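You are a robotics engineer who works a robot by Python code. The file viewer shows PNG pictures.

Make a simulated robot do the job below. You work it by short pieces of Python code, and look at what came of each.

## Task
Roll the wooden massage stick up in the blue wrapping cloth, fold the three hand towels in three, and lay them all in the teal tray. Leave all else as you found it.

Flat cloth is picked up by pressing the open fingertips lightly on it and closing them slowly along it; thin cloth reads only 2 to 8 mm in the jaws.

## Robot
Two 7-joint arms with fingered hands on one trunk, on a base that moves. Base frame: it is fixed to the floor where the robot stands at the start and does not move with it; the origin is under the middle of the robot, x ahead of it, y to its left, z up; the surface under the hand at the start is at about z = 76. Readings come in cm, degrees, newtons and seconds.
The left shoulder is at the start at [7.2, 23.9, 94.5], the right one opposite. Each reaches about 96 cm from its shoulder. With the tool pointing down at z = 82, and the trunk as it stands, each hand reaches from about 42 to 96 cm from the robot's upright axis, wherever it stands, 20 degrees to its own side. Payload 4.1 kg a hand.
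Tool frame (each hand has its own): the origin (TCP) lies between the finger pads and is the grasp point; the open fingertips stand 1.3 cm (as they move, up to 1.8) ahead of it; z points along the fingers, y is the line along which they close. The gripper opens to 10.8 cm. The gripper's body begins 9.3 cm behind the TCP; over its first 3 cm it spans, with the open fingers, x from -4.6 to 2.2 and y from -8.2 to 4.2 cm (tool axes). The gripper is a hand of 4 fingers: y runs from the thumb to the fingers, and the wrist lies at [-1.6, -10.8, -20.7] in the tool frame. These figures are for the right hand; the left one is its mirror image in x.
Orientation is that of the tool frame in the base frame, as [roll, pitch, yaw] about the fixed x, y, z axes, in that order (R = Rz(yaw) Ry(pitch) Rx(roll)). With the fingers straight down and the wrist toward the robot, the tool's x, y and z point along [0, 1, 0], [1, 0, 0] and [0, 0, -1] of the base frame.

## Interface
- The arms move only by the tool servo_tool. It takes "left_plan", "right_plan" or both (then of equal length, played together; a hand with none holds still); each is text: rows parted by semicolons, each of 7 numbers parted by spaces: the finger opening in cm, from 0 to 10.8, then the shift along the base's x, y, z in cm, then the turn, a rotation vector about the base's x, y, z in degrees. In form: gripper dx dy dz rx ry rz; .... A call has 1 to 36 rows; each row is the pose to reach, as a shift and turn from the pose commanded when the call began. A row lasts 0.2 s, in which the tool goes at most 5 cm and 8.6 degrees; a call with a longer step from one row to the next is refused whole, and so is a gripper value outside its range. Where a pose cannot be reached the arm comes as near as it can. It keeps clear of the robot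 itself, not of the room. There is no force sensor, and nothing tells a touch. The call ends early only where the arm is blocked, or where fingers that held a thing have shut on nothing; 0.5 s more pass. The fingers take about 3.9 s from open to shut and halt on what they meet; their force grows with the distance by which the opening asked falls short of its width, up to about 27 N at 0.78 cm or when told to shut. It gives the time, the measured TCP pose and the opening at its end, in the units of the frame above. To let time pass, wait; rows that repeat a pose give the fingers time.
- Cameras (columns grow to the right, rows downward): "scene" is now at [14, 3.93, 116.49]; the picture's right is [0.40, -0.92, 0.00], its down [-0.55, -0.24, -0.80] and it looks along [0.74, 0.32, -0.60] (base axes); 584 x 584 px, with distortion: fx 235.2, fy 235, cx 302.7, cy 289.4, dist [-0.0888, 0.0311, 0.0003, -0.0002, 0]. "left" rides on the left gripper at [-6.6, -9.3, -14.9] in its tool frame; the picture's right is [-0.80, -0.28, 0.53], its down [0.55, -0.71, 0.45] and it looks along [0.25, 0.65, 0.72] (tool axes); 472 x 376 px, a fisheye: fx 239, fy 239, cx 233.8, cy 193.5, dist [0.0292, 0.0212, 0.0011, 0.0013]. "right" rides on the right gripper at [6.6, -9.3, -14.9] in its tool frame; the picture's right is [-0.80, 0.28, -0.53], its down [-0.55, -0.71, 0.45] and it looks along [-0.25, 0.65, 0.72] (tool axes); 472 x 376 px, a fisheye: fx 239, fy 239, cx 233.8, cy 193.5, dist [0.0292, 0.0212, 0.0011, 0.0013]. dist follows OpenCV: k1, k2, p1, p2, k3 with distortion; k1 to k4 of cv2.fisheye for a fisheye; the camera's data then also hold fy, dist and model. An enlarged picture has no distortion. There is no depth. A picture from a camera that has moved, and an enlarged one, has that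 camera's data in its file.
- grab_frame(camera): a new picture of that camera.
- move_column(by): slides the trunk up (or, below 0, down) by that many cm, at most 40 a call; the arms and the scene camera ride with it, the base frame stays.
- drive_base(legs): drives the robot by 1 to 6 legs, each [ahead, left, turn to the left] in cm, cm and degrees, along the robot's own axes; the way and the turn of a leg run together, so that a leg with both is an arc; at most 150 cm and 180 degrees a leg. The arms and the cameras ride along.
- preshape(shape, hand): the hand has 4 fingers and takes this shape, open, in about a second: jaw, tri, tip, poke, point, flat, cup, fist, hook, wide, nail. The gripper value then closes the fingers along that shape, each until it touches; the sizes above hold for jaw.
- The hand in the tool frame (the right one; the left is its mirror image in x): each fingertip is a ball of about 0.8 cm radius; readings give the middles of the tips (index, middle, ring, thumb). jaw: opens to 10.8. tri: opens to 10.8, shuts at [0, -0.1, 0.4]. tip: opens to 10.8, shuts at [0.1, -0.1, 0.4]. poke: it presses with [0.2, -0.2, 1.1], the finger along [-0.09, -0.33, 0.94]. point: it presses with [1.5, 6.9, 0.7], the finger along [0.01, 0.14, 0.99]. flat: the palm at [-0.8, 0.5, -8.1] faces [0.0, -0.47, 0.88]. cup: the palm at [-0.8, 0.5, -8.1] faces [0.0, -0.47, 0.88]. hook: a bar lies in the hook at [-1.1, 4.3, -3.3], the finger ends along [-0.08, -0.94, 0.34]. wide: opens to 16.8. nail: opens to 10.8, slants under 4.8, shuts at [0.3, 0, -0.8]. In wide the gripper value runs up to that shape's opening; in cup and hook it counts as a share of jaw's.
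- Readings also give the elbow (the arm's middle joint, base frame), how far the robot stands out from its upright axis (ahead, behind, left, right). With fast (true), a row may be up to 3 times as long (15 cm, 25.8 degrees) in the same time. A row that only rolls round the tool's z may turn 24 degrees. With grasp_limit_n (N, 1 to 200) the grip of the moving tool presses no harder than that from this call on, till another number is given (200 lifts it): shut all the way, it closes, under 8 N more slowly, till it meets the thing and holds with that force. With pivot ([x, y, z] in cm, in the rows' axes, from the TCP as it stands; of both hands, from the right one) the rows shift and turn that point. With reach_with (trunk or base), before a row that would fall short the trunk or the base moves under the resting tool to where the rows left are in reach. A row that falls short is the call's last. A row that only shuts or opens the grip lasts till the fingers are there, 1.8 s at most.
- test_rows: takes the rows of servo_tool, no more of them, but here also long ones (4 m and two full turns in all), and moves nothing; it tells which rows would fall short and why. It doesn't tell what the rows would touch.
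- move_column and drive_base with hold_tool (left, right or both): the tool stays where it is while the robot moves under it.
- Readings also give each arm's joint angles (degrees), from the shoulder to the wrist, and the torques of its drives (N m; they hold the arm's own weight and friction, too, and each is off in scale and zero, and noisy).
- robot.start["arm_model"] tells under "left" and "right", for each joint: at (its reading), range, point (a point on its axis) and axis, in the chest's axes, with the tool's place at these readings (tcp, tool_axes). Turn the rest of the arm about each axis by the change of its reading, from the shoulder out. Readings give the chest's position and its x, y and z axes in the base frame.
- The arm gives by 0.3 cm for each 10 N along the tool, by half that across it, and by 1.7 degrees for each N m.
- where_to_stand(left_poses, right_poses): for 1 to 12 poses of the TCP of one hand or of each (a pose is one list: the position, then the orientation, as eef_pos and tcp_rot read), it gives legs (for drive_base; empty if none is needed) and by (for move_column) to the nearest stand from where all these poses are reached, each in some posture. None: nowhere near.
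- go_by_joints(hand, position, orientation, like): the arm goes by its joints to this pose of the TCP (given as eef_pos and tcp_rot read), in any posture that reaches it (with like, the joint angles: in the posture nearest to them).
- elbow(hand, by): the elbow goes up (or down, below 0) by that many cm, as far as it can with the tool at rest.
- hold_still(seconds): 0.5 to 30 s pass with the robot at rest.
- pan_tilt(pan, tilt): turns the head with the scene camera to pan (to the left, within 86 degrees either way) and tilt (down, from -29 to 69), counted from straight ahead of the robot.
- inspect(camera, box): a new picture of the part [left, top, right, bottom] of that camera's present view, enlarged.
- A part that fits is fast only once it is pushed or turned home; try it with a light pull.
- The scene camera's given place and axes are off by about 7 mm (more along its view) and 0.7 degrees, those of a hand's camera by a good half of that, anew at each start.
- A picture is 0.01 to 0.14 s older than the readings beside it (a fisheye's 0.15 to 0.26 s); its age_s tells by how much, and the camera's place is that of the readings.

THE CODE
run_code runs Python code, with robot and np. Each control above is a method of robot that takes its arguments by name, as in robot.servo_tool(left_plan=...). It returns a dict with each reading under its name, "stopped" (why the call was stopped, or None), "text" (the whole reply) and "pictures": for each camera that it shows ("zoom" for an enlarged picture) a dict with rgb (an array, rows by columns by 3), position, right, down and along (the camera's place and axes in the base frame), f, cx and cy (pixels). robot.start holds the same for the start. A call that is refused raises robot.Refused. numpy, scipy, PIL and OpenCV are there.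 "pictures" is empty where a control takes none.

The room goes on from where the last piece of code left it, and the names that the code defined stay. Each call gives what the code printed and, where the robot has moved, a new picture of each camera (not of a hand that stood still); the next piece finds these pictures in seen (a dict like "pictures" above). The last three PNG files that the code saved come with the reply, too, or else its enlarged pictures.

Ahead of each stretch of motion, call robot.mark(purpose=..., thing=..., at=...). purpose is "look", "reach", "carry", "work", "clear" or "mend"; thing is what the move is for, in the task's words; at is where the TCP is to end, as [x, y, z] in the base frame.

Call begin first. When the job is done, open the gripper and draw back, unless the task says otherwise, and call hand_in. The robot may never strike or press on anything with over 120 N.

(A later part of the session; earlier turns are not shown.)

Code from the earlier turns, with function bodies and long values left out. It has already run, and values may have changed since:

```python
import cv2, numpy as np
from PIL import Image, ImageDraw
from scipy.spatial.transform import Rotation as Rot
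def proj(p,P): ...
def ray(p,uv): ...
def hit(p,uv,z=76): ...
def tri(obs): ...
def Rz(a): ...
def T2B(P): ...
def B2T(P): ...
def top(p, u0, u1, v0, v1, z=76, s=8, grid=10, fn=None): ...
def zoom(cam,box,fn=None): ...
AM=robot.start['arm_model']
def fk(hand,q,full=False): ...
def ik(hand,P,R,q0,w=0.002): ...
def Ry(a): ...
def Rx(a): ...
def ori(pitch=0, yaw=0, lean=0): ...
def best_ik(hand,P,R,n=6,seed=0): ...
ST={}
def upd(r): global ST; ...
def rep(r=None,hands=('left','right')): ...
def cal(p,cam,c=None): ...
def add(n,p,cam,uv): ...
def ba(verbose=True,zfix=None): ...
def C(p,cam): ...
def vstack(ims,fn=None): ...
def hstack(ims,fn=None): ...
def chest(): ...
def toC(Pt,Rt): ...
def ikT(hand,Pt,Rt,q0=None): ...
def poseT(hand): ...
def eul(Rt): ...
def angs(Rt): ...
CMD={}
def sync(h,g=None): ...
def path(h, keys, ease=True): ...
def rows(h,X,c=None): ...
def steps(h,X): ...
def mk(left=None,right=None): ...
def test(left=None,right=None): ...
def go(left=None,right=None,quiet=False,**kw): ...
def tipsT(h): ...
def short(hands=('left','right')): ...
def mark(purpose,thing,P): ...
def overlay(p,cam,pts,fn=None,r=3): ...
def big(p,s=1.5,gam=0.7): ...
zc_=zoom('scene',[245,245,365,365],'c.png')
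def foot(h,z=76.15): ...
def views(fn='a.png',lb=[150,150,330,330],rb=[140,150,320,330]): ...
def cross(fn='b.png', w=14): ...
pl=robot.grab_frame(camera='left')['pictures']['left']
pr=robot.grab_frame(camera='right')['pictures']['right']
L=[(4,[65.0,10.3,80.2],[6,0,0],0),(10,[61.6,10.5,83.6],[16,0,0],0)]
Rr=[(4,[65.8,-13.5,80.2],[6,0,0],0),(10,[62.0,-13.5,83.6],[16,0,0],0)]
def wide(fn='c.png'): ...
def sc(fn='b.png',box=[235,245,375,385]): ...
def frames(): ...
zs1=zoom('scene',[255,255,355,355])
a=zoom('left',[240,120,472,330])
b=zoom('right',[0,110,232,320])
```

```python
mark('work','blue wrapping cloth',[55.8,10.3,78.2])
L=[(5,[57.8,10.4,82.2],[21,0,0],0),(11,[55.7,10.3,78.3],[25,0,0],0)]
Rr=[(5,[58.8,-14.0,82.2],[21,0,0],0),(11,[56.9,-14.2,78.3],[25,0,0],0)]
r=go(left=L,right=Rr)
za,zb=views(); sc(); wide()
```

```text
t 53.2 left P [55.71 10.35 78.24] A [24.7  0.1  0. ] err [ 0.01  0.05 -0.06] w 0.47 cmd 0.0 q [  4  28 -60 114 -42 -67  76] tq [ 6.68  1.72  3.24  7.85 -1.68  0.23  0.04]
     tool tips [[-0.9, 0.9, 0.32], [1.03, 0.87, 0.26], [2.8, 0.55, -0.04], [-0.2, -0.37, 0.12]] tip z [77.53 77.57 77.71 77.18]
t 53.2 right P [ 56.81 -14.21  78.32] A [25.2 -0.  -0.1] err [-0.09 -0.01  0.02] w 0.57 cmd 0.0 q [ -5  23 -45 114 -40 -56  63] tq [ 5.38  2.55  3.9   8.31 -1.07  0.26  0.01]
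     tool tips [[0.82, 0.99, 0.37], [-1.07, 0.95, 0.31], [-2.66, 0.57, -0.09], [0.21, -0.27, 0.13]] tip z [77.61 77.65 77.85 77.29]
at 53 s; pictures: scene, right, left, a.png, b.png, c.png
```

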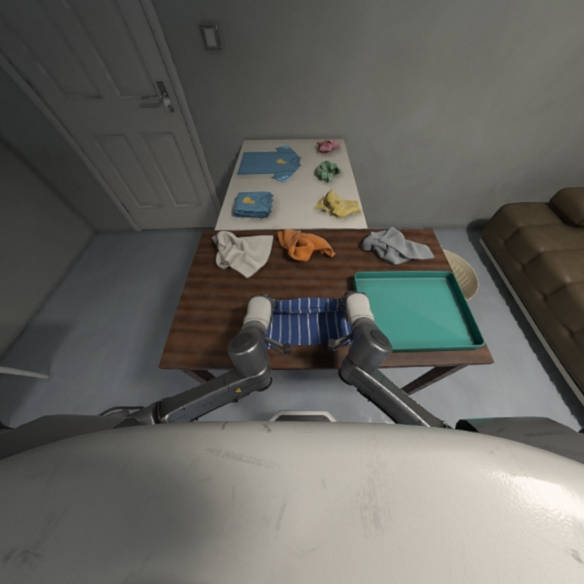

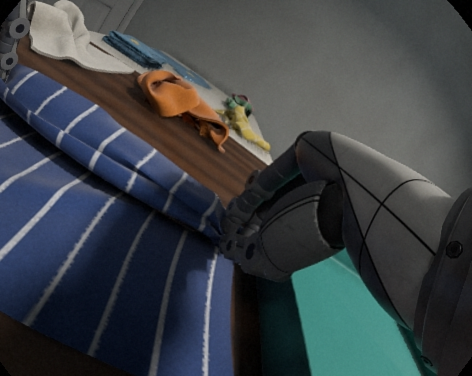

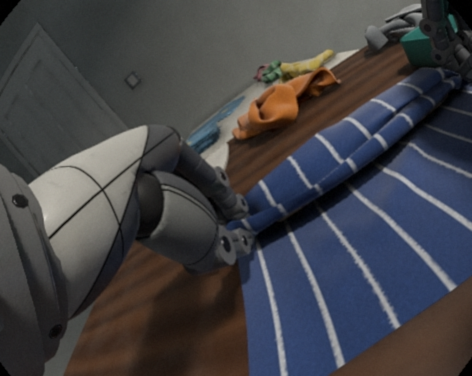

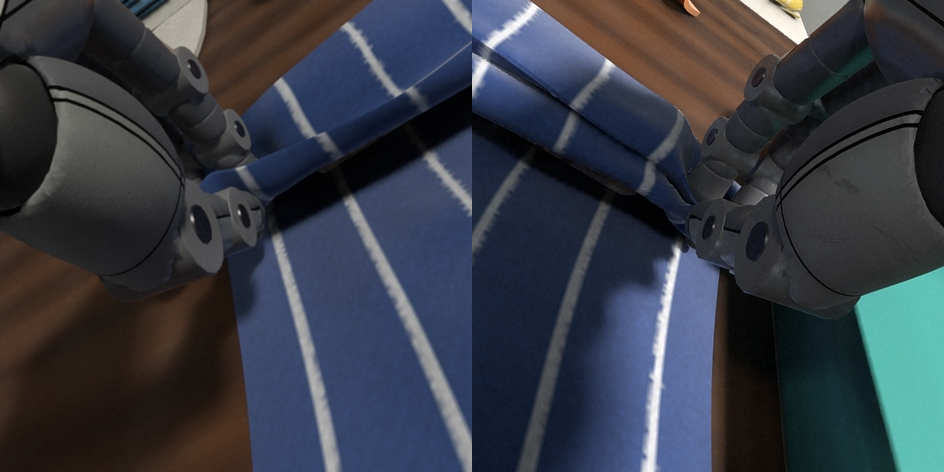

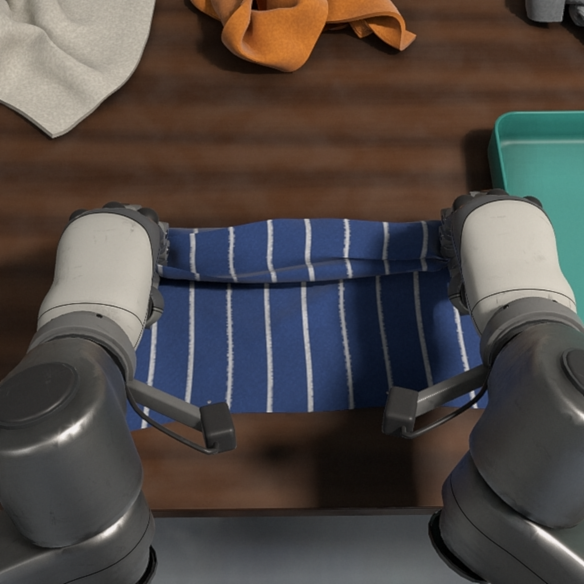

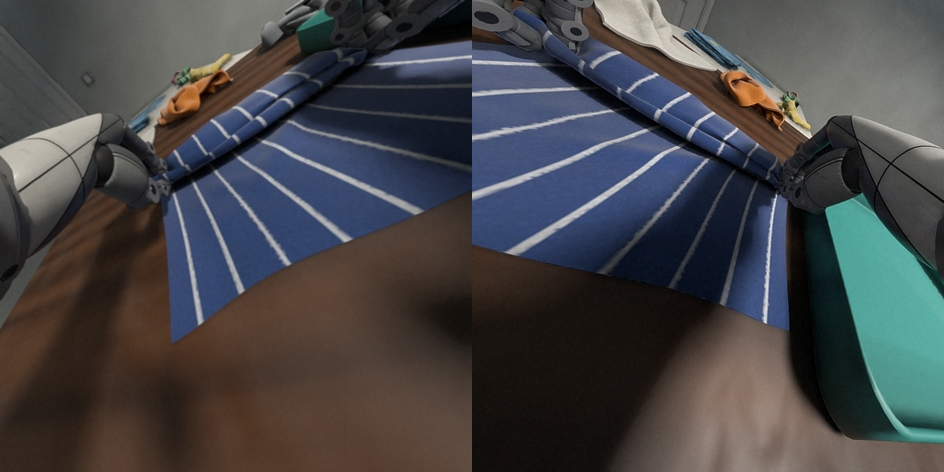

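```python
zs1=zoom('scene',[255,260,355,360],'c.png'); a=zoom('left',[240,50,472,282]); b=zoom('right',[0,50,232,282])
hstack([top(C(zs1,'scene'),42,68,-18,15,z=78,s=16,grid=2),top(C(a,'left'),42,68,-18,15,z=78,s=16,grid=2),top(C(b,'right'),42,68,-18,15,z=78,s=16,grid=2)],'a.png')
hstack([big(a),big(b)],'b.png')
```

```text
at 53 s; pictures: c.png, a.png, b.png
```

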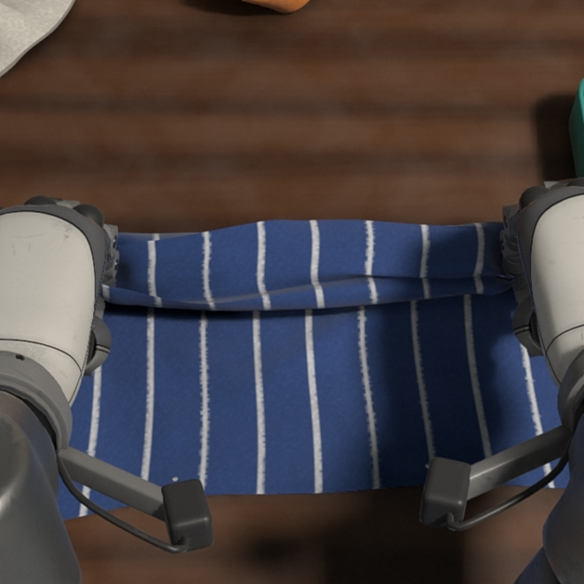

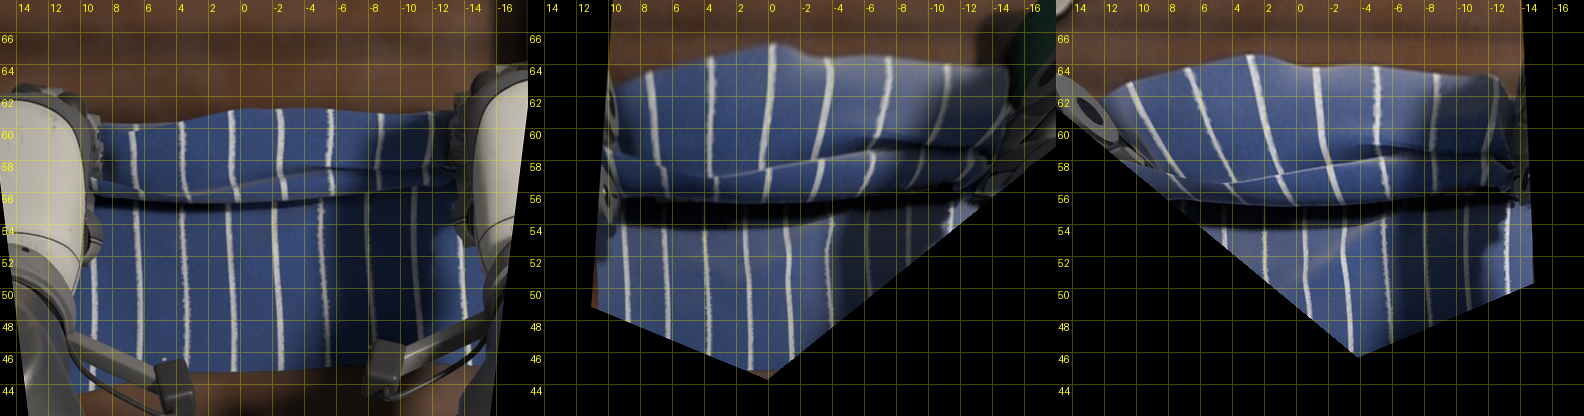

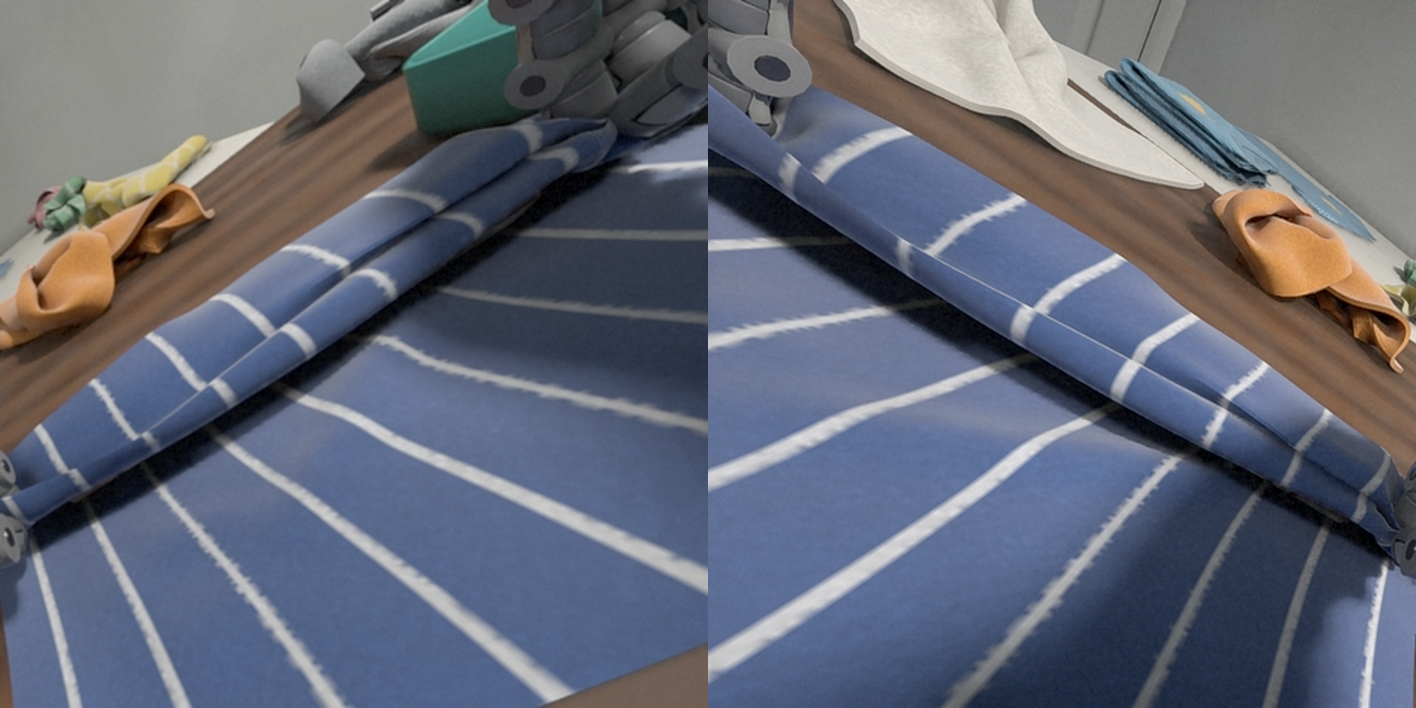

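```python
mark('clear','blue wrapping cloth',[54,10,86])
L=[(2,[55.9,10.3,78.1],None,1.2),(6,[55.9,10.3,78.5],None,3.2),(7,[55.8,10.3,78.8],None,3.4),(13,[54.5,9.0,85.5],[28,-8,0],3.4)]
Rr=[(2,[57.1,-14.2,78.1],None,1.2),(6,[57.1,-14.2,78.5],None,3.2),(7,[57.0,-14.2,78.8],None,3.4),(13,[55.3,-13.0,85.5],[28,12,0],3.4)]
r=go(left=L,right=Rr)
sc(); wide()
```

```text
t 57.0 left P [54.54  9.14 85.43] A [27.6 -8.1  0.1] err [ 0.04  0.14 -0.07] w 3.49 cmd 3.4 q [  6  32 -61 126 -37 -69  68] tq [ 7.32  1.81  3.26  9.25 -1.8   0.45  0.03]
     tool tips [[-0.9, 2.37, 0.43], [1.05, 2.4, 0.36], [2.72, 2.51, -0.1], [0.22, -2.6, 0.25]] tip z [85.35 85.42 85.89 83.2 ]
t 57.0 right P [ 55.22 -12.97  85.48] A [28.1 12.  -0.3] err [-0.08  0.03 -0.02] w 3.31 cmd 3.4 q [ -3  32 -48 128 -31 -56  55] tq [ 6.84  4.05  4.02  9.4  -1.2   0.75  0.1 ]
     tool tips [[0.75, 2.4, 0.39], [-0.95, 2.4, 0.39], [-2.69, 2.44, -0.05], [-0.2, -2.44, 0.33]] tip z [85.46 85.47 85.89 83.24]
at 57 s; pictures: scene, right, left, b.png, c.png
```

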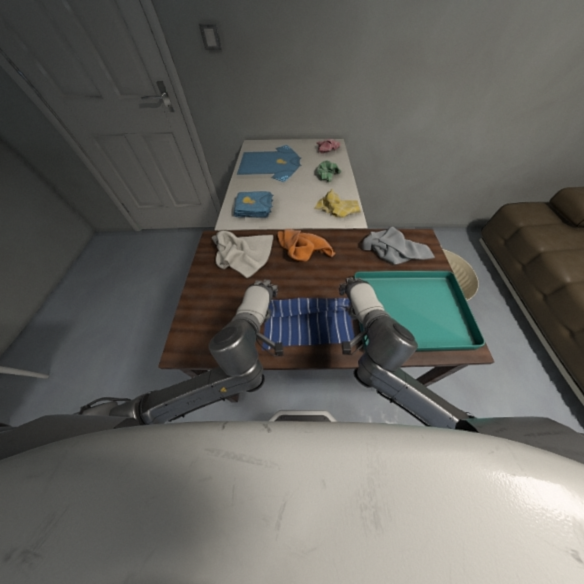

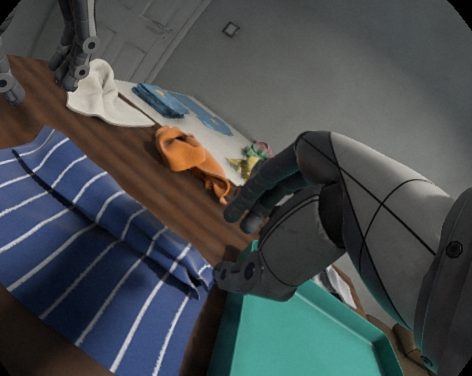

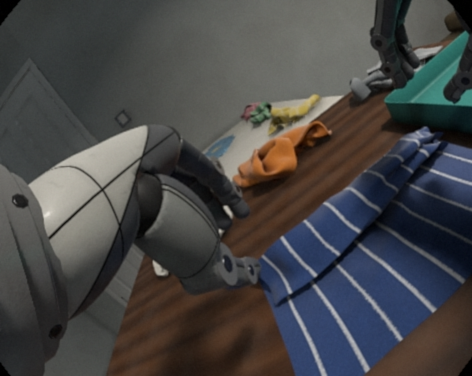

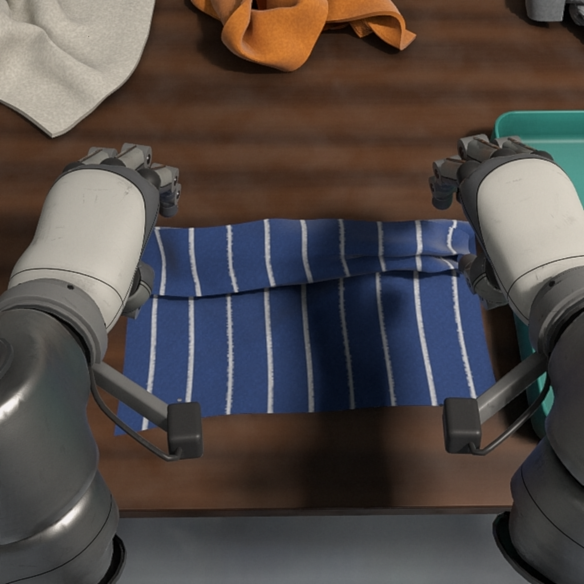

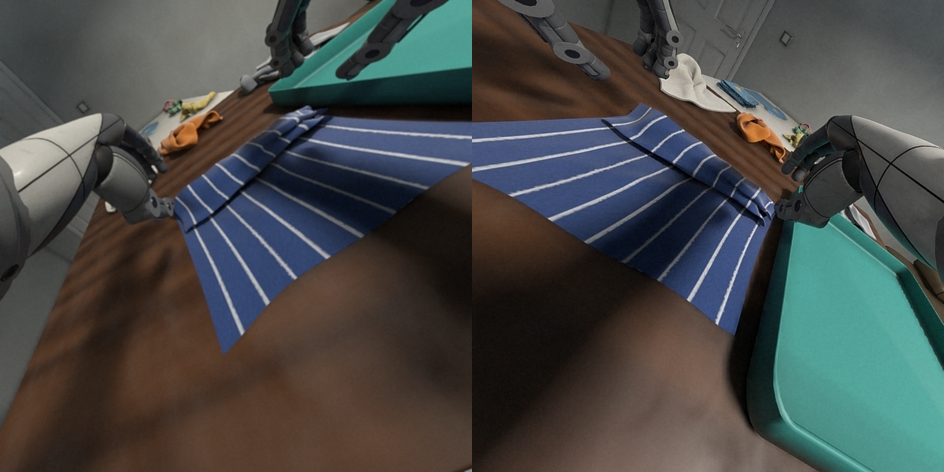

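```python
mark('reach','blue wrapping cloth',[53,4.5,81])
r=robot.preshape(shape='flat',hand='left'); upd(r)
r=robot.preshape(shape='flat',hand='right'); upd(r); short()
print(tipsT('left'),tipsT('right'))
sc(); cross('a.png',w=30); 
zs1=zoom('scene',[255,260,355,360])
hstack([top(C(zs1,'scene'),42,68,-18,15,z=77.7,s=18,grid=2),top(C(zs1,'scene'),42,68,-18,15,z=76.3,s=18,grid=2)],'c.png')
```

```text
t 58.8 left P [54.5   9.09 85.45] A [27.7 -8.  -0. ] err [-0.    0.09 -0.05] w 0.0 cmd 3.4 q [  6  32 -61 126 -37 -69  68] tq [ 7.51  2.34  3.57  9.   -1.75  0.51  0.03]
     tool tips [[-1.32, 10.34, -2.55], [1.07, 11.4, -2.11], [3.5, 10.48, -2.57], [-1.44, 5.33, -3.02]] tip z [91.71 91.82 91.8  89.8 ]
t 58.8 right P [ 55.24 -12.97  85.48] A [28.1 11.9 -0.3] err [-0.06  0.03 -0.02] w 10.37 cmd 3.4 q [ -3  32 -48 128 -31 -56  55] tq [ 6.63  3.29  4.14  9.11 -1.32  0.75  0.11]
     tool tips [[1.29, 10.23, -2.49], [-1.17, 11.26, -1.76], [-3.46, 10.1, -2.06], [1.37, 4.98, -2.62]] tip z [91.69 91.54 91.27 89.33]
[[62.21  6.67 92.51]
 [63.67  8.88 92.62]
 [62.99 11.43 92.6 ]
 [57.58  7.2  90.6 ]] [[ 62.65 -10.05  92.49]
 [ 64.38 -12.2   92.34]
 [ 63.72 -14.69  92.07]
 [ 58.04 -10.95  90.13]]
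at 59 s; pictures: scene, right, left, b.png, a.png, c.png
```

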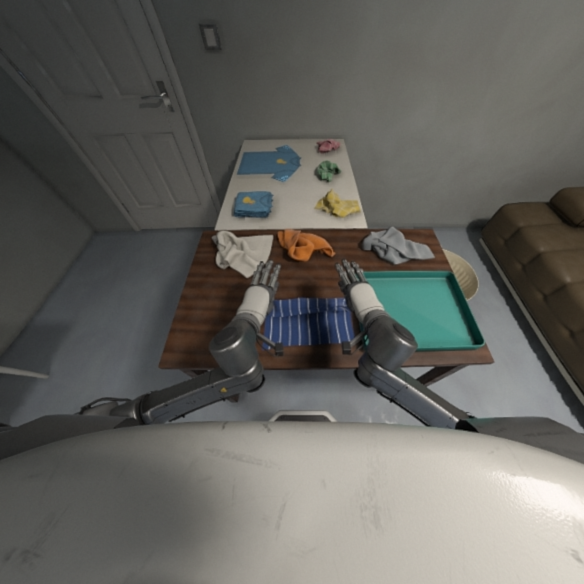

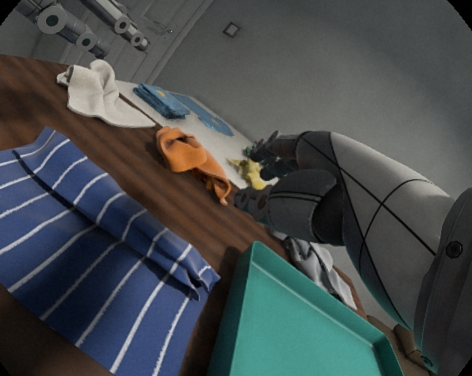

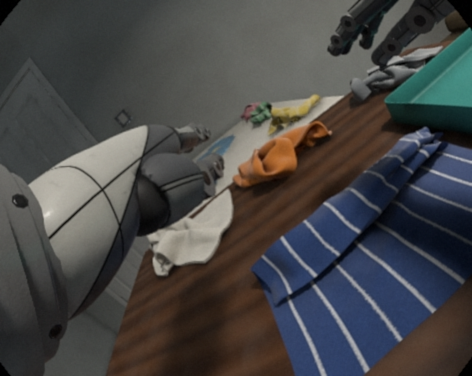

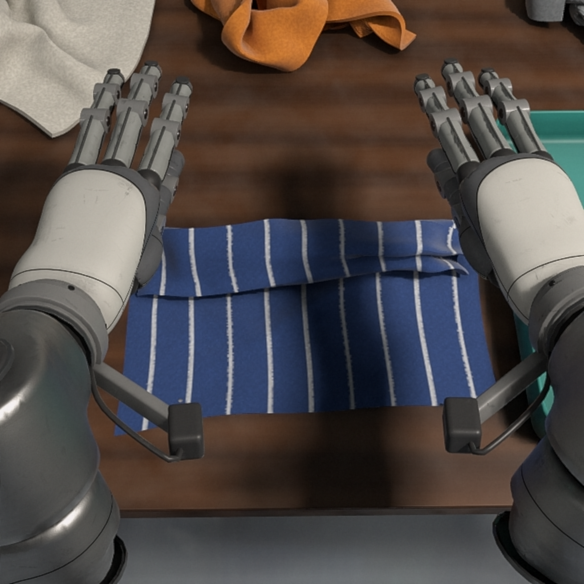

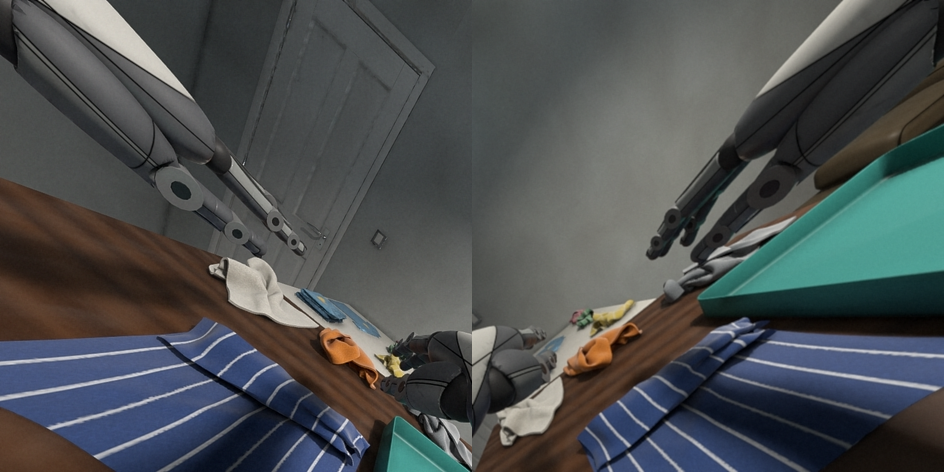

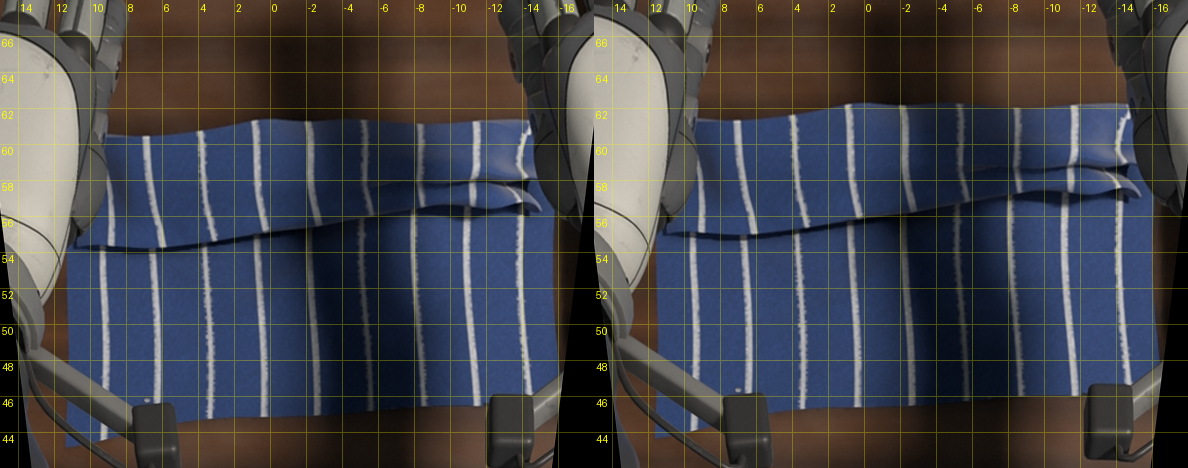

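```python
def side(p,hand,x,y0=-14,y1=14,z0=-20,z1=6,s=25,pitch=28):
    # view of the plane x=const in the tool frame, turned so that the given pitch is level
    P,R=poseT(hand); a=np.radians(pitch)
    f=np.array([0,np.cos(a),np.sin(a)]); dn=np.array([0,-np.sin(a),np.cos(a)])
    A,B=np.meshgrid(np.arange(y0,y1,1/s),np.arange(z0,z1,1/s))
    X=np.array([x,0,0])+A[...,None]*f+B[...,None]*dn
    uv=proj(p,T2B(P+X@R.T)).astype(np.float32)
    im=cv2.remap(np.ascontiguousarray(p['rgb']),uv[...,0],uv[...,1],cv2.INTER_CUBIC); im=Image.fromarray((255*(im/255.)**.6).astype(np.uint8)); d=ImageDraw.Draw(im)
    for y in range(y0,y1,2): d.line([((y-y0)*s,0),((y-y0)*s,im.size[1])],fill=(160,160,0)); d.text(((y-y0)*s+2,2),str(y),fill=(255,255,0))
    for z in range(z0,z1,2): d.line([(0,(z-z0)*s),(im.size[0],(z-z0)*s)],fill=(160,160,0)); d.text((2,(z-z0)*s+2),str(z),fill=(255,255,0))
    return im
pr_=zoom('right',[0,0,170,170]); pr0=robot.grab_frame(camera='right')['pictures']['right']
c=cross('c.png',w=36)
side(C(c[0],'right'),'left',-1.5,-16,12,-14,2,s=36).save('a.png')
side(C(c[1],'left'),'right',1.5,-16,12,-14,2,s=36).save('b.png')
```

```text
at 59 s; pictures: c.png, a.png, b.png
```

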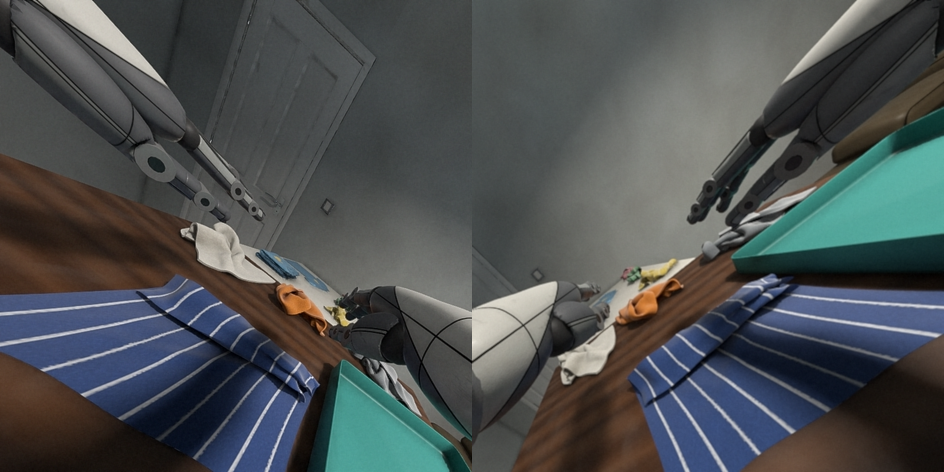

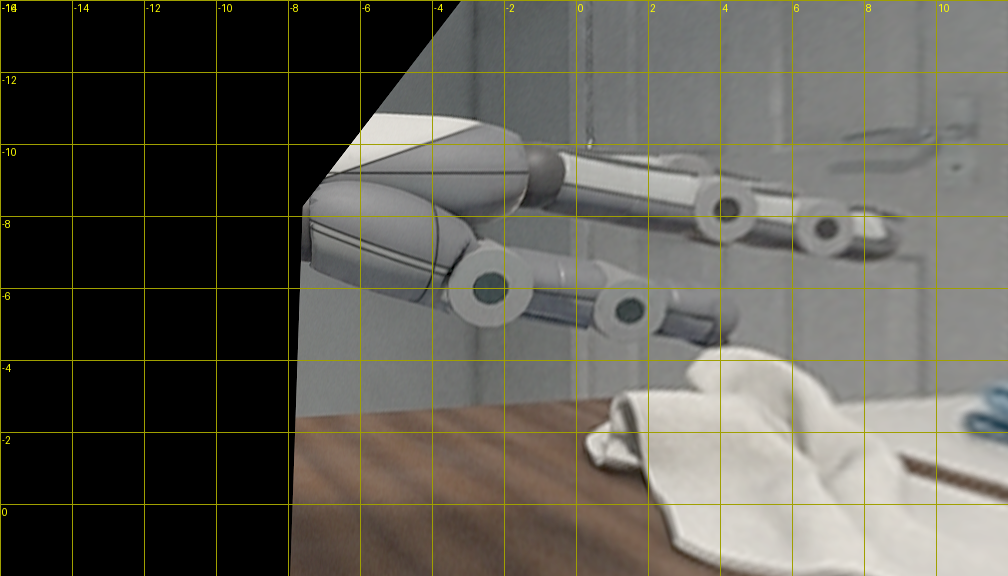

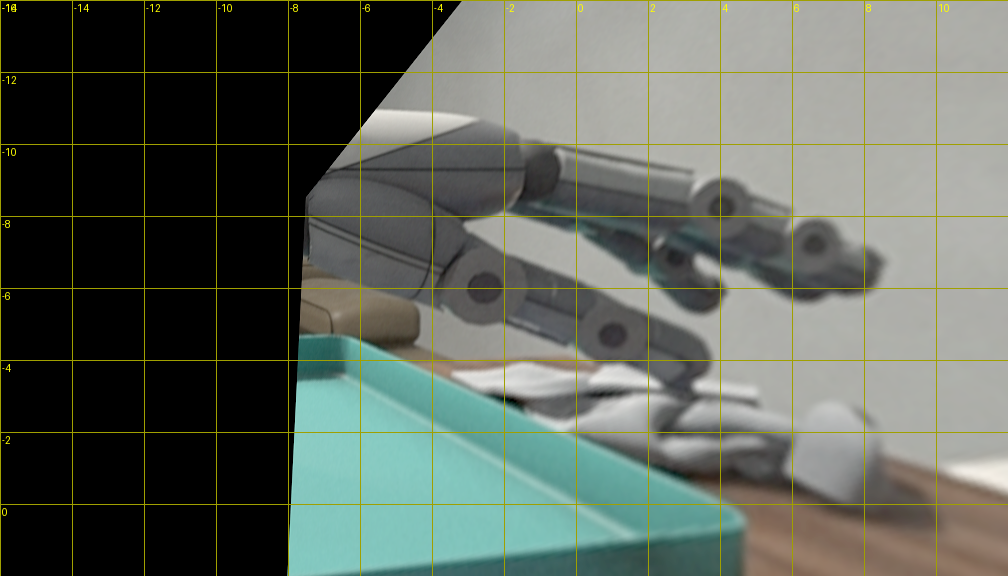

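```python
TT={'left':np.array([-1.42,5.3,-3.0]),'right':np.array([1.42,5.3,-3.0])}
def thumbpose(h,roll_u,roll_v,back,ztop,yaw0=2.5,pitch=36.5,psi=12):
    # TCP such that the point of the thumb's underside 'back' cm behind its tip lies over (roll_u, roll_v) at height ztop
    A=[pitch,yaw0+(-psi if h=='left' else psi),0]; R=ori(*A); f=Rz(A[1])@[1,0,0]
    tip=np.array([roll_u,roll_v,ztop+0.8])+f*back
    return tip-R@TT[h],A
CMD['left'][6]=10.8; CMD['right'][6]=10.8
dirv=-(Rz(2.5)@[1,0,0])
PL,AL=thumbpose('left',58.6,3.4,6.2,80.5); PR,AR=thumbpose('right',59.05,-7.6,6.2,80.5); print(PL,PR)
for back,du in [(6.2,0),(0,-6.2),(6.2,-6.2),(0,-13.5)]:
    a,A=thumbpose('left',58.6+du,3.4,back,79.5); b,B=thumbpose('right',59.05+du,-7.6,back,79.5)
    print(back,du,a,ikT('left',a,ori(*A)),ikT('right',b,ori(*B)))
a,A=thumbpose('left',45,3.4,0,79.5); b,B=thumbpose('right',45.5,-7.6,0,79.5)
test(left=[(8,PL,AL,None),(20,a,A,None)],right=[(8,PR,AR,None),(20,b,B,None)])
```

```text
[62.51  4.19 75.74] [63.01 -8.04 75.74]
6.2 0 [62.51  4.19 74.74] (array([ 13.,  25., -64.,  92., -57., -51.,  96.]), 0.0, array([25., 37., 90.])) (array([ -1.,  17., -39.,  93., -57., -25.,  75.]), 0.0, array([ 15., -33.,  87.]))
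0 -6.2 [50.19  5.21 74.74] (array([  3.,  31., -71., 103., -66., -59.,  97.]), 0.0, array([17., 41., 90.])) (array([ -8.,  32., -54., 105., -71., -38.,  94.]), 0.0, array([ 10., -42.,  90.]))
6.2 -6.2 [56.31  4.19 74.74] (array([  8.,  27., -67.,  98., -61., -55.,  96.]), 0.0, array([21., 39., 90.])) (array([ -4.,  24., -48.,  99., -64., -32.,  86.]), 0.0, array([ 13., -38.,  88.]))
0 -13.5 [42.89  5.21 74.74] (array([ -1.,  33., -77., 107., -73., -65.,  99.]), 0.0, array([14., 42., 90.])) (array([-10.,  37., -63., 109., -78., -47., 101.]), 0.0, array([  8., -45.,  92.]))
rows 20 {'left': (np.float64(2.3), np.float64(1.51)), 'right': (np.float64(2.28), np.float64(1.55))}
every row is in reach
left fingertips at the last pose, as now bent (base frame): [[45.2, 19.8, 82.9], [45.9, 22.4, 83.1], [44.4, 24.5, 83.0], [41.0, 18.9, 80.2]]
right fingertips at the last pose, as now bent (base frame): [[48.8, 11.0, 82.9], [51.2, 9.7, 82.8], [51.6, 7.1, 82.5], [45.3, 8.6, 79.8]]
at 59 s; pictures: scene
```

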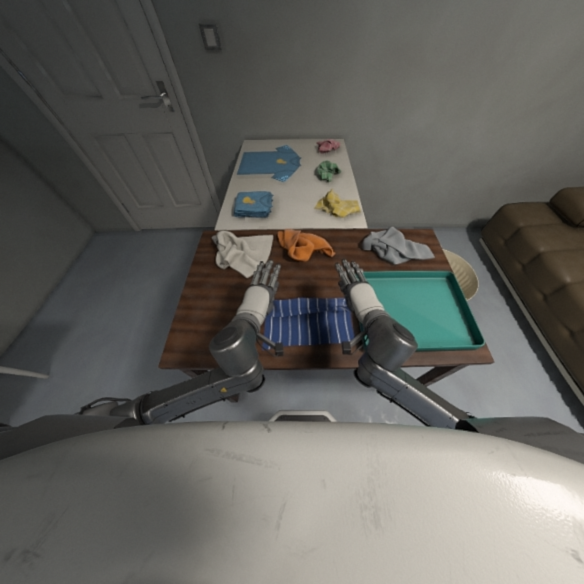

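```python
def joints(hand,q):
    m=AM[hand]; R=np.eye(3); t=np.zeros(3); out=[]; c,A=chest()
    for i in range(7):
        p=np.array(m['point'][i]); a=np.array(m['axis'][i]); a=a/np.linalg.norm(a)
        out.append((B2T(c+A@(R@p+t)),B2T(A@R@a)))
        Ri=Rot.from_rotvec(a*np.radians(q[i]-m['at'][i])).as_matrix(); t=t+R@(p-Ri@p); R=R@Ri
    return out
def axticks(p,hand,q,im=None):
    J=joints(hand,q); W,a6=J[5]; a7=J[6][1]; a5=J[4][1]
    im=im or Image.fromarray(p['rgb']); d=ImageDraw.Draw(im)
    for ax,col,rg in ((a6,(255,0,0),range(-12,13,2)),(a7,(0,255,0),range(-10,11,2)),(a5,(0,200,255),range(0,31,5))):
        for k in rg:
            uv=proj(cal(p,'scene'),T2B(W+ax*k)); d.ellipse([uv[0]-2,uv[1]-2,uv[0]+2,uv[1]+2],fill=col); d.text((uv[0]+3,uv[1]),str(k),fill=col)
    print(hand,'W',W,'a6',a6,'a7',a7,'a5',a5)
    return im
im=axticks(zc_,'left',[26.7,22.8,-49.1,98.8,2.5,-75.6,59.2]); im=axticks(zc_,'right',[21.1,19.1,-38.5,99.2,0.7,-74.8,47.7],im); im.save('a.png')
zz=zoom('scene',[170,260,450,440]); im=axticks(zz,'left',ST['left_joint angles']); im=axticks(zz,'right',ST['right_joint angles'],im); im.save('b.png')
for h,q in (('left',[13,25,-64,92,-57,-51,96]),('right',[-1,17,-39,93,-57,-25,75])): print(h,joints(h,q)[5])
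```

```text
left W [57.97 11.52 98.16] a6 [-0.67 -0.51 -0.54] a7 [-0.63  0.    0.78] a5 [-0.54  0.83 -0.12]
right W [ 58.22 -15.21  98.11] a6 [ 0.58 -0.68  0.46] a7 [ 0.63  0.01 -0.78] a5 [0.67 0.71 0.21]
left W [35.49 13.21 98.91] a6 [-0.44 -0.31 -0.84] a7 [-0.9   0.13  0.43] a5 [-0.34  0.92 -0.16]
right W [ 36.49 -18.61  98.76] a6 [ 0.45 -0.49  0.75] a7 [ 0.89  0.19 -0.42] a5 [0.55 0.81 0.19]
left (array([41.69,  9.  , 84.88]), array([-0.27,  0.14, -0.95]))
right (array([ 43.54, -15.19,  85.29]), array([ 0.32, -0.19,  0.93]))
at 59 s; pictures: a.png, b.png
```

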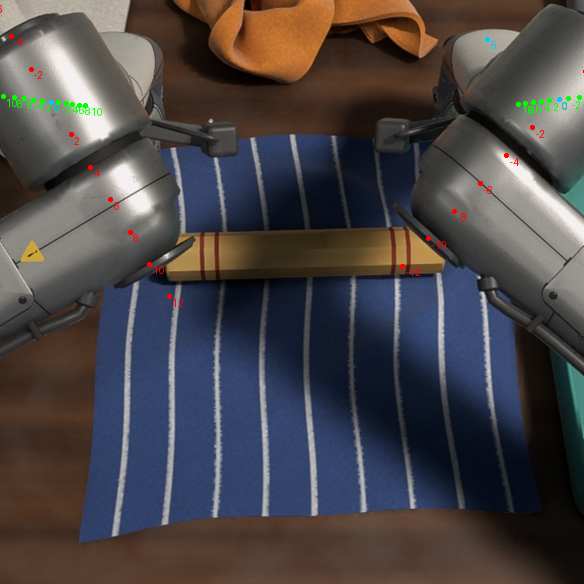

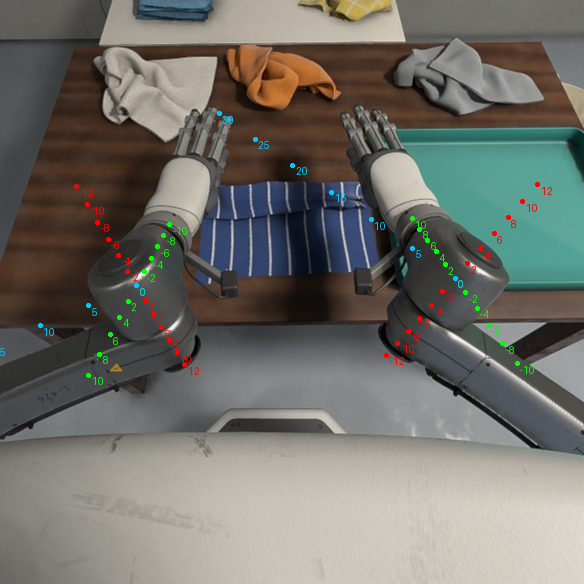

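```python
def cyl(c,a,t0,t1,r,n=14):
    a=a/np.linalg.norm(a); e1=np.cross(a,[0.3,0.5,0.81]); e1/=np.linalg.norm(e1); e2=np.cross(a,e1)
    th=np.linspace(0,2*np.pi,n,endpoint=False); ring=np.outer(np.cos(th),e1)+np.outer(np.sin(th),e2)
    return np.vstack([c+a*t+r*ring for t in np.linspace(t0,t1,max(2,int(abs(t1-t0)/2)+1))])
def armpts(hand,q):
    J=joints(hand,q); W,a6=J[5]; a6=a6*(1 if hand=='left' else -1); E=J[3][0]; M=J[4][0]
    d=(M-W)/np.linalg.norm(M-W)
    P=[cyl(W,a6,-4.8,4.3,4.5),cyl(W,a6,4,10.8,4.3),cyl(W+a6*7,d,0,16,4.2),cyl(W+a6*3+d*16,d,0,8,5.5),cyl(M,E-M,0,np.linalg.norm(E-M)+5,6.5)]
    return np.vstack(P),W,a6
def boxd(P,lo,hi):
    lo=np.array(lo);hi=np.array(hi); d=np.maximum(lo-P,P-hi)
    return (np.linalg.norm(np.maximum(d,0),axis=1)+np.minimum(d.max(1),0)).min()
def clear(hand,q):
    P,W,a6=armpts(hand,q)
    return dict(table=round(boxd(P,[38.5,-57,72],[98,43.5,76]),1),tray=round(boxd(P,[42.8,-54.5,70],[71.3,-18,80.1]),1),W=W.round(1),a6=a6.round(2))
def gap(ql,qr):
    a=armpts('left',ql)[0]; b=armpts('right',qr)[0]; return round(np.linalg.norm(a[:,None]-b[None],axis=2).min(),1)
def track(h,poses,q0=None,dH=0):
    q=np.array(ST[h+'_joint angles']) if q0 is None else q0; out=[]
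    c0=list(ST['chest position']); 
    P0,R0_=poseT(h)
    if dH:
        for s in np.linspace(0,dH,5)[1:]:
            ST['chest position']=[c0[0],c0[1],c0[2]+s]; q,e=ik(h,*toC(P0,R0_),q)
    for P,A in poses:
        q,e=ik(h,*toC(np.array(P),ori(*A)),q); out.append((q,e,clear(h,q)))
    ST['chest position']=c0
    return out
print(clear('left',ST['left_joint angles']),clear('right',ST['right_joint angles']))
for dH in (0,12,18):
  for psi in (12,22):
    print('dH',dH,'psi',psi); Q={}
    for h,u,v in (('left',58.6,3.4),('right',59.05,-7.6)):
        Q[h]=track(h,[thumbpose(h,u,v,6.2,84,psi=psi),thumbpose(h,u,v,6.2,79.5,psi=psi),thumbpose(h,u-6.2,v,0,79.5,psi=psi),thumbpose(h,u-13.5,v,0,79.5,psi=psi)],dH=dH)[1:]
        for q,e,c in Q[h]: print('   ',h,q.round(0),round(e,2),c)
    print('    gap',[gap(a[0],b[0]) for a,b in zip(Q['left'],Q['right'])])
```

```text
{'table': np.float64(12.4), 'tray': np.float64(28.0), 'W': array([35.5, 13.2, 98.9]), 'a6': array([-0.44, -0.31, -0.84])} {'table': np.float64(12.6), 'tray': np.float64(11.8), 'W': array([ 36.5, -18.6,  98.8]), 'a6': array([-0.45,  0.49, -0.75])}
dH 0 psi 12
    left [ 12.  24. -62.  92. -58. -49.  95.] 0.0 {'table': np.float64(-1.9), 'tray': np.float64(23.2), 'W': array([42. ,  9.3, 84.9]), 'a6': array([-0.27,  0.13, -0.96])}
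    left [ -0.  29. -67. 103. -68. -55.  95.] 0.0 {'table': np.float64(6.6), 'tray': np.float64(26.9), 'W': array([29.7, 10.3, 84.9]), 'a6': array([-0.26,  0.14, -0.95])}
    left [ -7.  31. -71. 107. -76. -59.  97.] 0.0 {'table': np.float64(13.4), 'tray': np.float64(30.3), 'W': array([22.4, 10.3, 84.9]), 'a6': array([-0.26,  0.17, -0.95])}
    right [ -2.  16. -38.  93. -57. -24.  73.] 0.0 {'table': np.float64(-1.9), 'tray': np.float64(0.5), 'W': array([ 43.1, -14.9,  84.9]), 'a6': array([-0.34,  0.22, -0.92])}
    right [-20.  18. -37. 104. -72. -20.  79.] 0.0 {'table': np.float64(5.8), 'tray': np.float64(8.5), 'W': array([ 30.9, -16.4,  84.9]), 'a6': array([-0.32,  0.11, -0.94])}
    right [-27.  23. -41. 108. -87. -23.  95.] 0.0 {'table': np.float64(12.3), 'tray': np.float64(15.5), 'W': array([ 23.6, -16.4,  84.9]), 'a6': array([-0.25, -0.15, -0.96])}
    gap [np.float64(14.5), np.float64(17.5), np.float64(16.3)]
dH 0 psi 22
    left [ 11.  26. -58.  92. -59. -35.  93.] 0.0 {'table': np.float64(-2.0), 'tray': np.float64(25.9), 'W': array([43.3, 12. , 84.9]), 'a6': array([-0.25,  0.14, -0.96])}
    left [ -2.  32. -61. 104. -69. -40.  95.] 0.0 {'table': np.float64(5.0), 'tray': np.float64(29.8), 'W': array([31.3, 14.1, 84.9]), 'a6': array([-0.24,  0.18, -0.96])}
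    left [ -9.  35. -65. 108. -77. -43.  98.] 0.0 {'table': np.float64(11.8), 'tray': np.float64(32.5), 'W': array([24. , 14.1, 84.9]), 'a6': array([-0.22,  0.22, -0.95])}
    right [ -1.  18. -38.  94. -40. -15.  56.] 0.0 {'table': np.float64(-1.9), 'tray': np.float64(-0.6), 'W': array([ 44.6, -17.5,  84.9]), 'a6': array([-0.45,  0.41, -0.79])}
    right [-20.  19. -35. 106. -47. -10.  53.] 0.0 {'table': np.float64(5.2), 'tray': np.float64(6.7), 'W': array([ 32.7, -20.1,  84.9]), 'a6': array([-0.45,  0.45, -0.77])}
    right [-23.  30. -40. 108. -88. -14. 100.] 0.01 {'table': np.float64(10.2), 'tray': np.float64(13.5), 'W': array([ 25.4, -20.1,  84.9]), 'a6': array([-0.18, -0.28, -0.94])}
    gap [np.float64(17.6), np.float64(21.9), np.float64(23.2)]
dH 12 psi 12
    left [ 16.  20. -68.  65. -75. -46. 124.] 0.0 {'table': np.float64(-1.8), 'tray': np.float64(21.7), 'W': array([42. ,  9.3, 84.9]), 'a6': array([-0.14,  0.58, -0.8 ])}
    left [  4.  25. -72.  78. -80. -54. 120.] 0.0 {'table': np.float64(6.1), 'tray': np.float64(25.5), 'W': array([29.7, 10.3, 84.9]), 'a6': array([-0.16,  0.54, -0.83])}
    left [ -2.  26. -75.  82. -85. -59. 120.] 0.0 {'table': np.float64(13.1), 'tray': np.float64(29.3), 'W': array([22.4, 10.3, 84.9]), 'a6': array([-0.16,  0.54, -0.83])}
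    right [ 11.  23. -57.  66. -89. -32. 129.] 0.0 {'table': np.float64(-2.0), 'tray': np.float64(-3.6), 'W': array([ 43.1, -14.9,  84.9]), 'a6': array([-0.05, -0.67, -0.74])}
    right [ -2.  29. -59.  80. -93. -39. 126.] 0.0 {'table': np.float64(4.2), 'tray': np.float64(7.9), 'W': array([ 30.9, -16.4,  84.9]), 'a6': array([-0.07, -0.63, -0.77])}
    right [ -8.  31. -62.  84. -97. -44. 126.] 0.0 {'table': np.float64(11.4), 'tray': np.float64(15.1), 'W': array([ 23.6, -16.4,  84.9]), 'a6': array([-0.07, -0.63, -0.77])}
    gap [np.float64(11.2), np.float64(13.9), np.float64(13.9)]
dH 12 psi 22
    left [ 19.  24. -71.  65. -81. -38. 131.] 0.0 {'table': np.float64(-1.8), 'tray': np.float64(24.1), 'W': array([43.3, 12. , 84.9]), 'a6': array([ 0.02,  0.69, -0.72])}
    left [  8.  30. -74.  79. -85. -46. 126.] 0.0 {'table': np.float64(3.3), 'tray': np.float64(28.3), 'W': array([31.3, 14.1, 84.9]), 'a6': array([-0.02,  0.63, -0.77])}
    left [  2.  32. -77.  83. -88. -51. 125.] 0.0 {'table': np.float64(10.6), 'tray': np.float64(31.6), 'W': array([24. , 14.1, 84.9]), 'a6': array([-0.03,  0.62, -0.79])}
    right [ 18.  29. -66.  65. -95. -30. 143.] 0.0 {'table': np.float64(-0.9), 'tray': np.float64(-4.6), 'W': array([ 44.6, -17.5,  84.9]), 'a6': array([ 0.17, -0.79, -0.58])}
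    right [  6.  36. -67.  79. -96. -36. 136.] 0.0 {'table': np.float64(0.9), 'tray': np.float64(4.5), 'W': array([ 32.7, -20.1,  84.9]), 'a6': array([ 0.12, -0.74, -0.66])}
    right [ -1.  37. -69.  84. -99. -40. 134.] 0.0 {'table': np.float64(7.9), 'tray': np.float64(12.0), 'W': array([ 25.4, -20.1,  84.9]), 'a6': array([ 0.1 , -0.71, -0.69])}
    gap [np.float64(16.6), np.float64(21.2), np.float64(21.2)]
dH 18 psi 12
    left [ 19.  14. -73.  47. -83. -47. 140.] 0.0 {'table': np.float64(-1.0), 'tray': np.float64(21.2), 'W': array([42. ,  9.3, 84.9]), 'a6': array([-0.05,  0.79, -0.61])}
    left [  7.  20. -76.  62. -85. -55. 134.] 0.0 {'table': np.float64(5.6), 'tray': np.float64(25.1), 'W': array([29.7, 10.3, 84.9]), 'a6': array([-0.09,  0.71, -0.69])}
    left [  1.  22. -78.  66. -88. -60. 132.] 0.0 {'table': np.float64(12.9), 'tray': np.float64(29.0), 'W': array([22.4, 10.3, 84.9]), 'a6': array([-0.1 ,  0.7 , -0.71])}
    right [  16.   19.  -63.   49. -100.  -37.  148.] 0.0 {'table': np.float64(-0.3), 'tray': np.float64(-2.9), 'W': array([ 43.1, -14.9,  84.9]), 'a6': array([ 0.07, -0.86, -0.51])}
    right [   3.   25.  -64.   65. -101.  -43.  140.] 0.0 {'table': np.float64(3.6), 'tray': np.float64(7.5), 'W': array([ 30.9, -16.4,  84.9]), 'a6': array([ 0.02, -0.79, -0.61])}
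    right [  -4.   27.  -66.   69. -103.  -47.  139.] 0.0 {'table': np.float64(10.8), 'tray': np.float64(14.9), 'W': array([ 23.6, -16.4,  84.9]), 'a6': array([ 0.01, -0.78, -0.63])}
    gap [np.float64(11.2), np.float64(13.6), np.float64(13.6)]
dH 18 psi 22
    left [ 23.  18. -79.  47. -89. -42. 149.] 0.0 {'table': np.float64(-0.1), 'tray': np.float64(23.9), 'W': array([43.3, 12. , 84.9]), 'a6': array([ 0.15,  0.86, -0.49])}
    left [ 12.  25. -80.  63. -89. -50. 140.] 0.0 {'table': np.float64(2.7), 'tray': np.float64(28.0), 'W': array([31.3, 14.1, 84.9]), 'a6': array([ 0.08,  0.78, -0.62])}
    left [  6.  27. -82.  68. -92. -55. 137.] 0.0 {'table': np.float64(9.8), 'tray': np.float64(31.3), 'W': array([24. , 14.1, 84.9]), 'a6': array([ 0.06,  0.75, -0.65])}
    right [  1.  -8.  -5.  51. -42.  23.  26.] 0.0 {'table': np.float64(0.5), 'tray': np.float64(0.1), 'W': array([ 44.6, -17.5,  84.9]), 'a6': array([-0.49,  0.77, -0.42])}
    right [-17.  -6. -10.  66. -45.  26.  29.] 0.0 {'table': np.float64(6.0), 'tray': np.float64(6.0), 'W': array([ 32.7, -20.1,  84.9]), 'a6': array([-0.49,  0.74, -0.46])}
    right [-26.  -6. -11.  71. -46.  30.  26.] 0.0 {'table': np.float64(10.9), 'tray': np.float64(12.2), 'W': array([ 25.4, -20.1,  84.9]), 'a6': array([-0.49,  0.77, -0.42])}
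    gap [np.float64(12.3), np.float64(17.0), np.float64(16.8)]
at 59 s; pictures: none, as the robot has not moved
```

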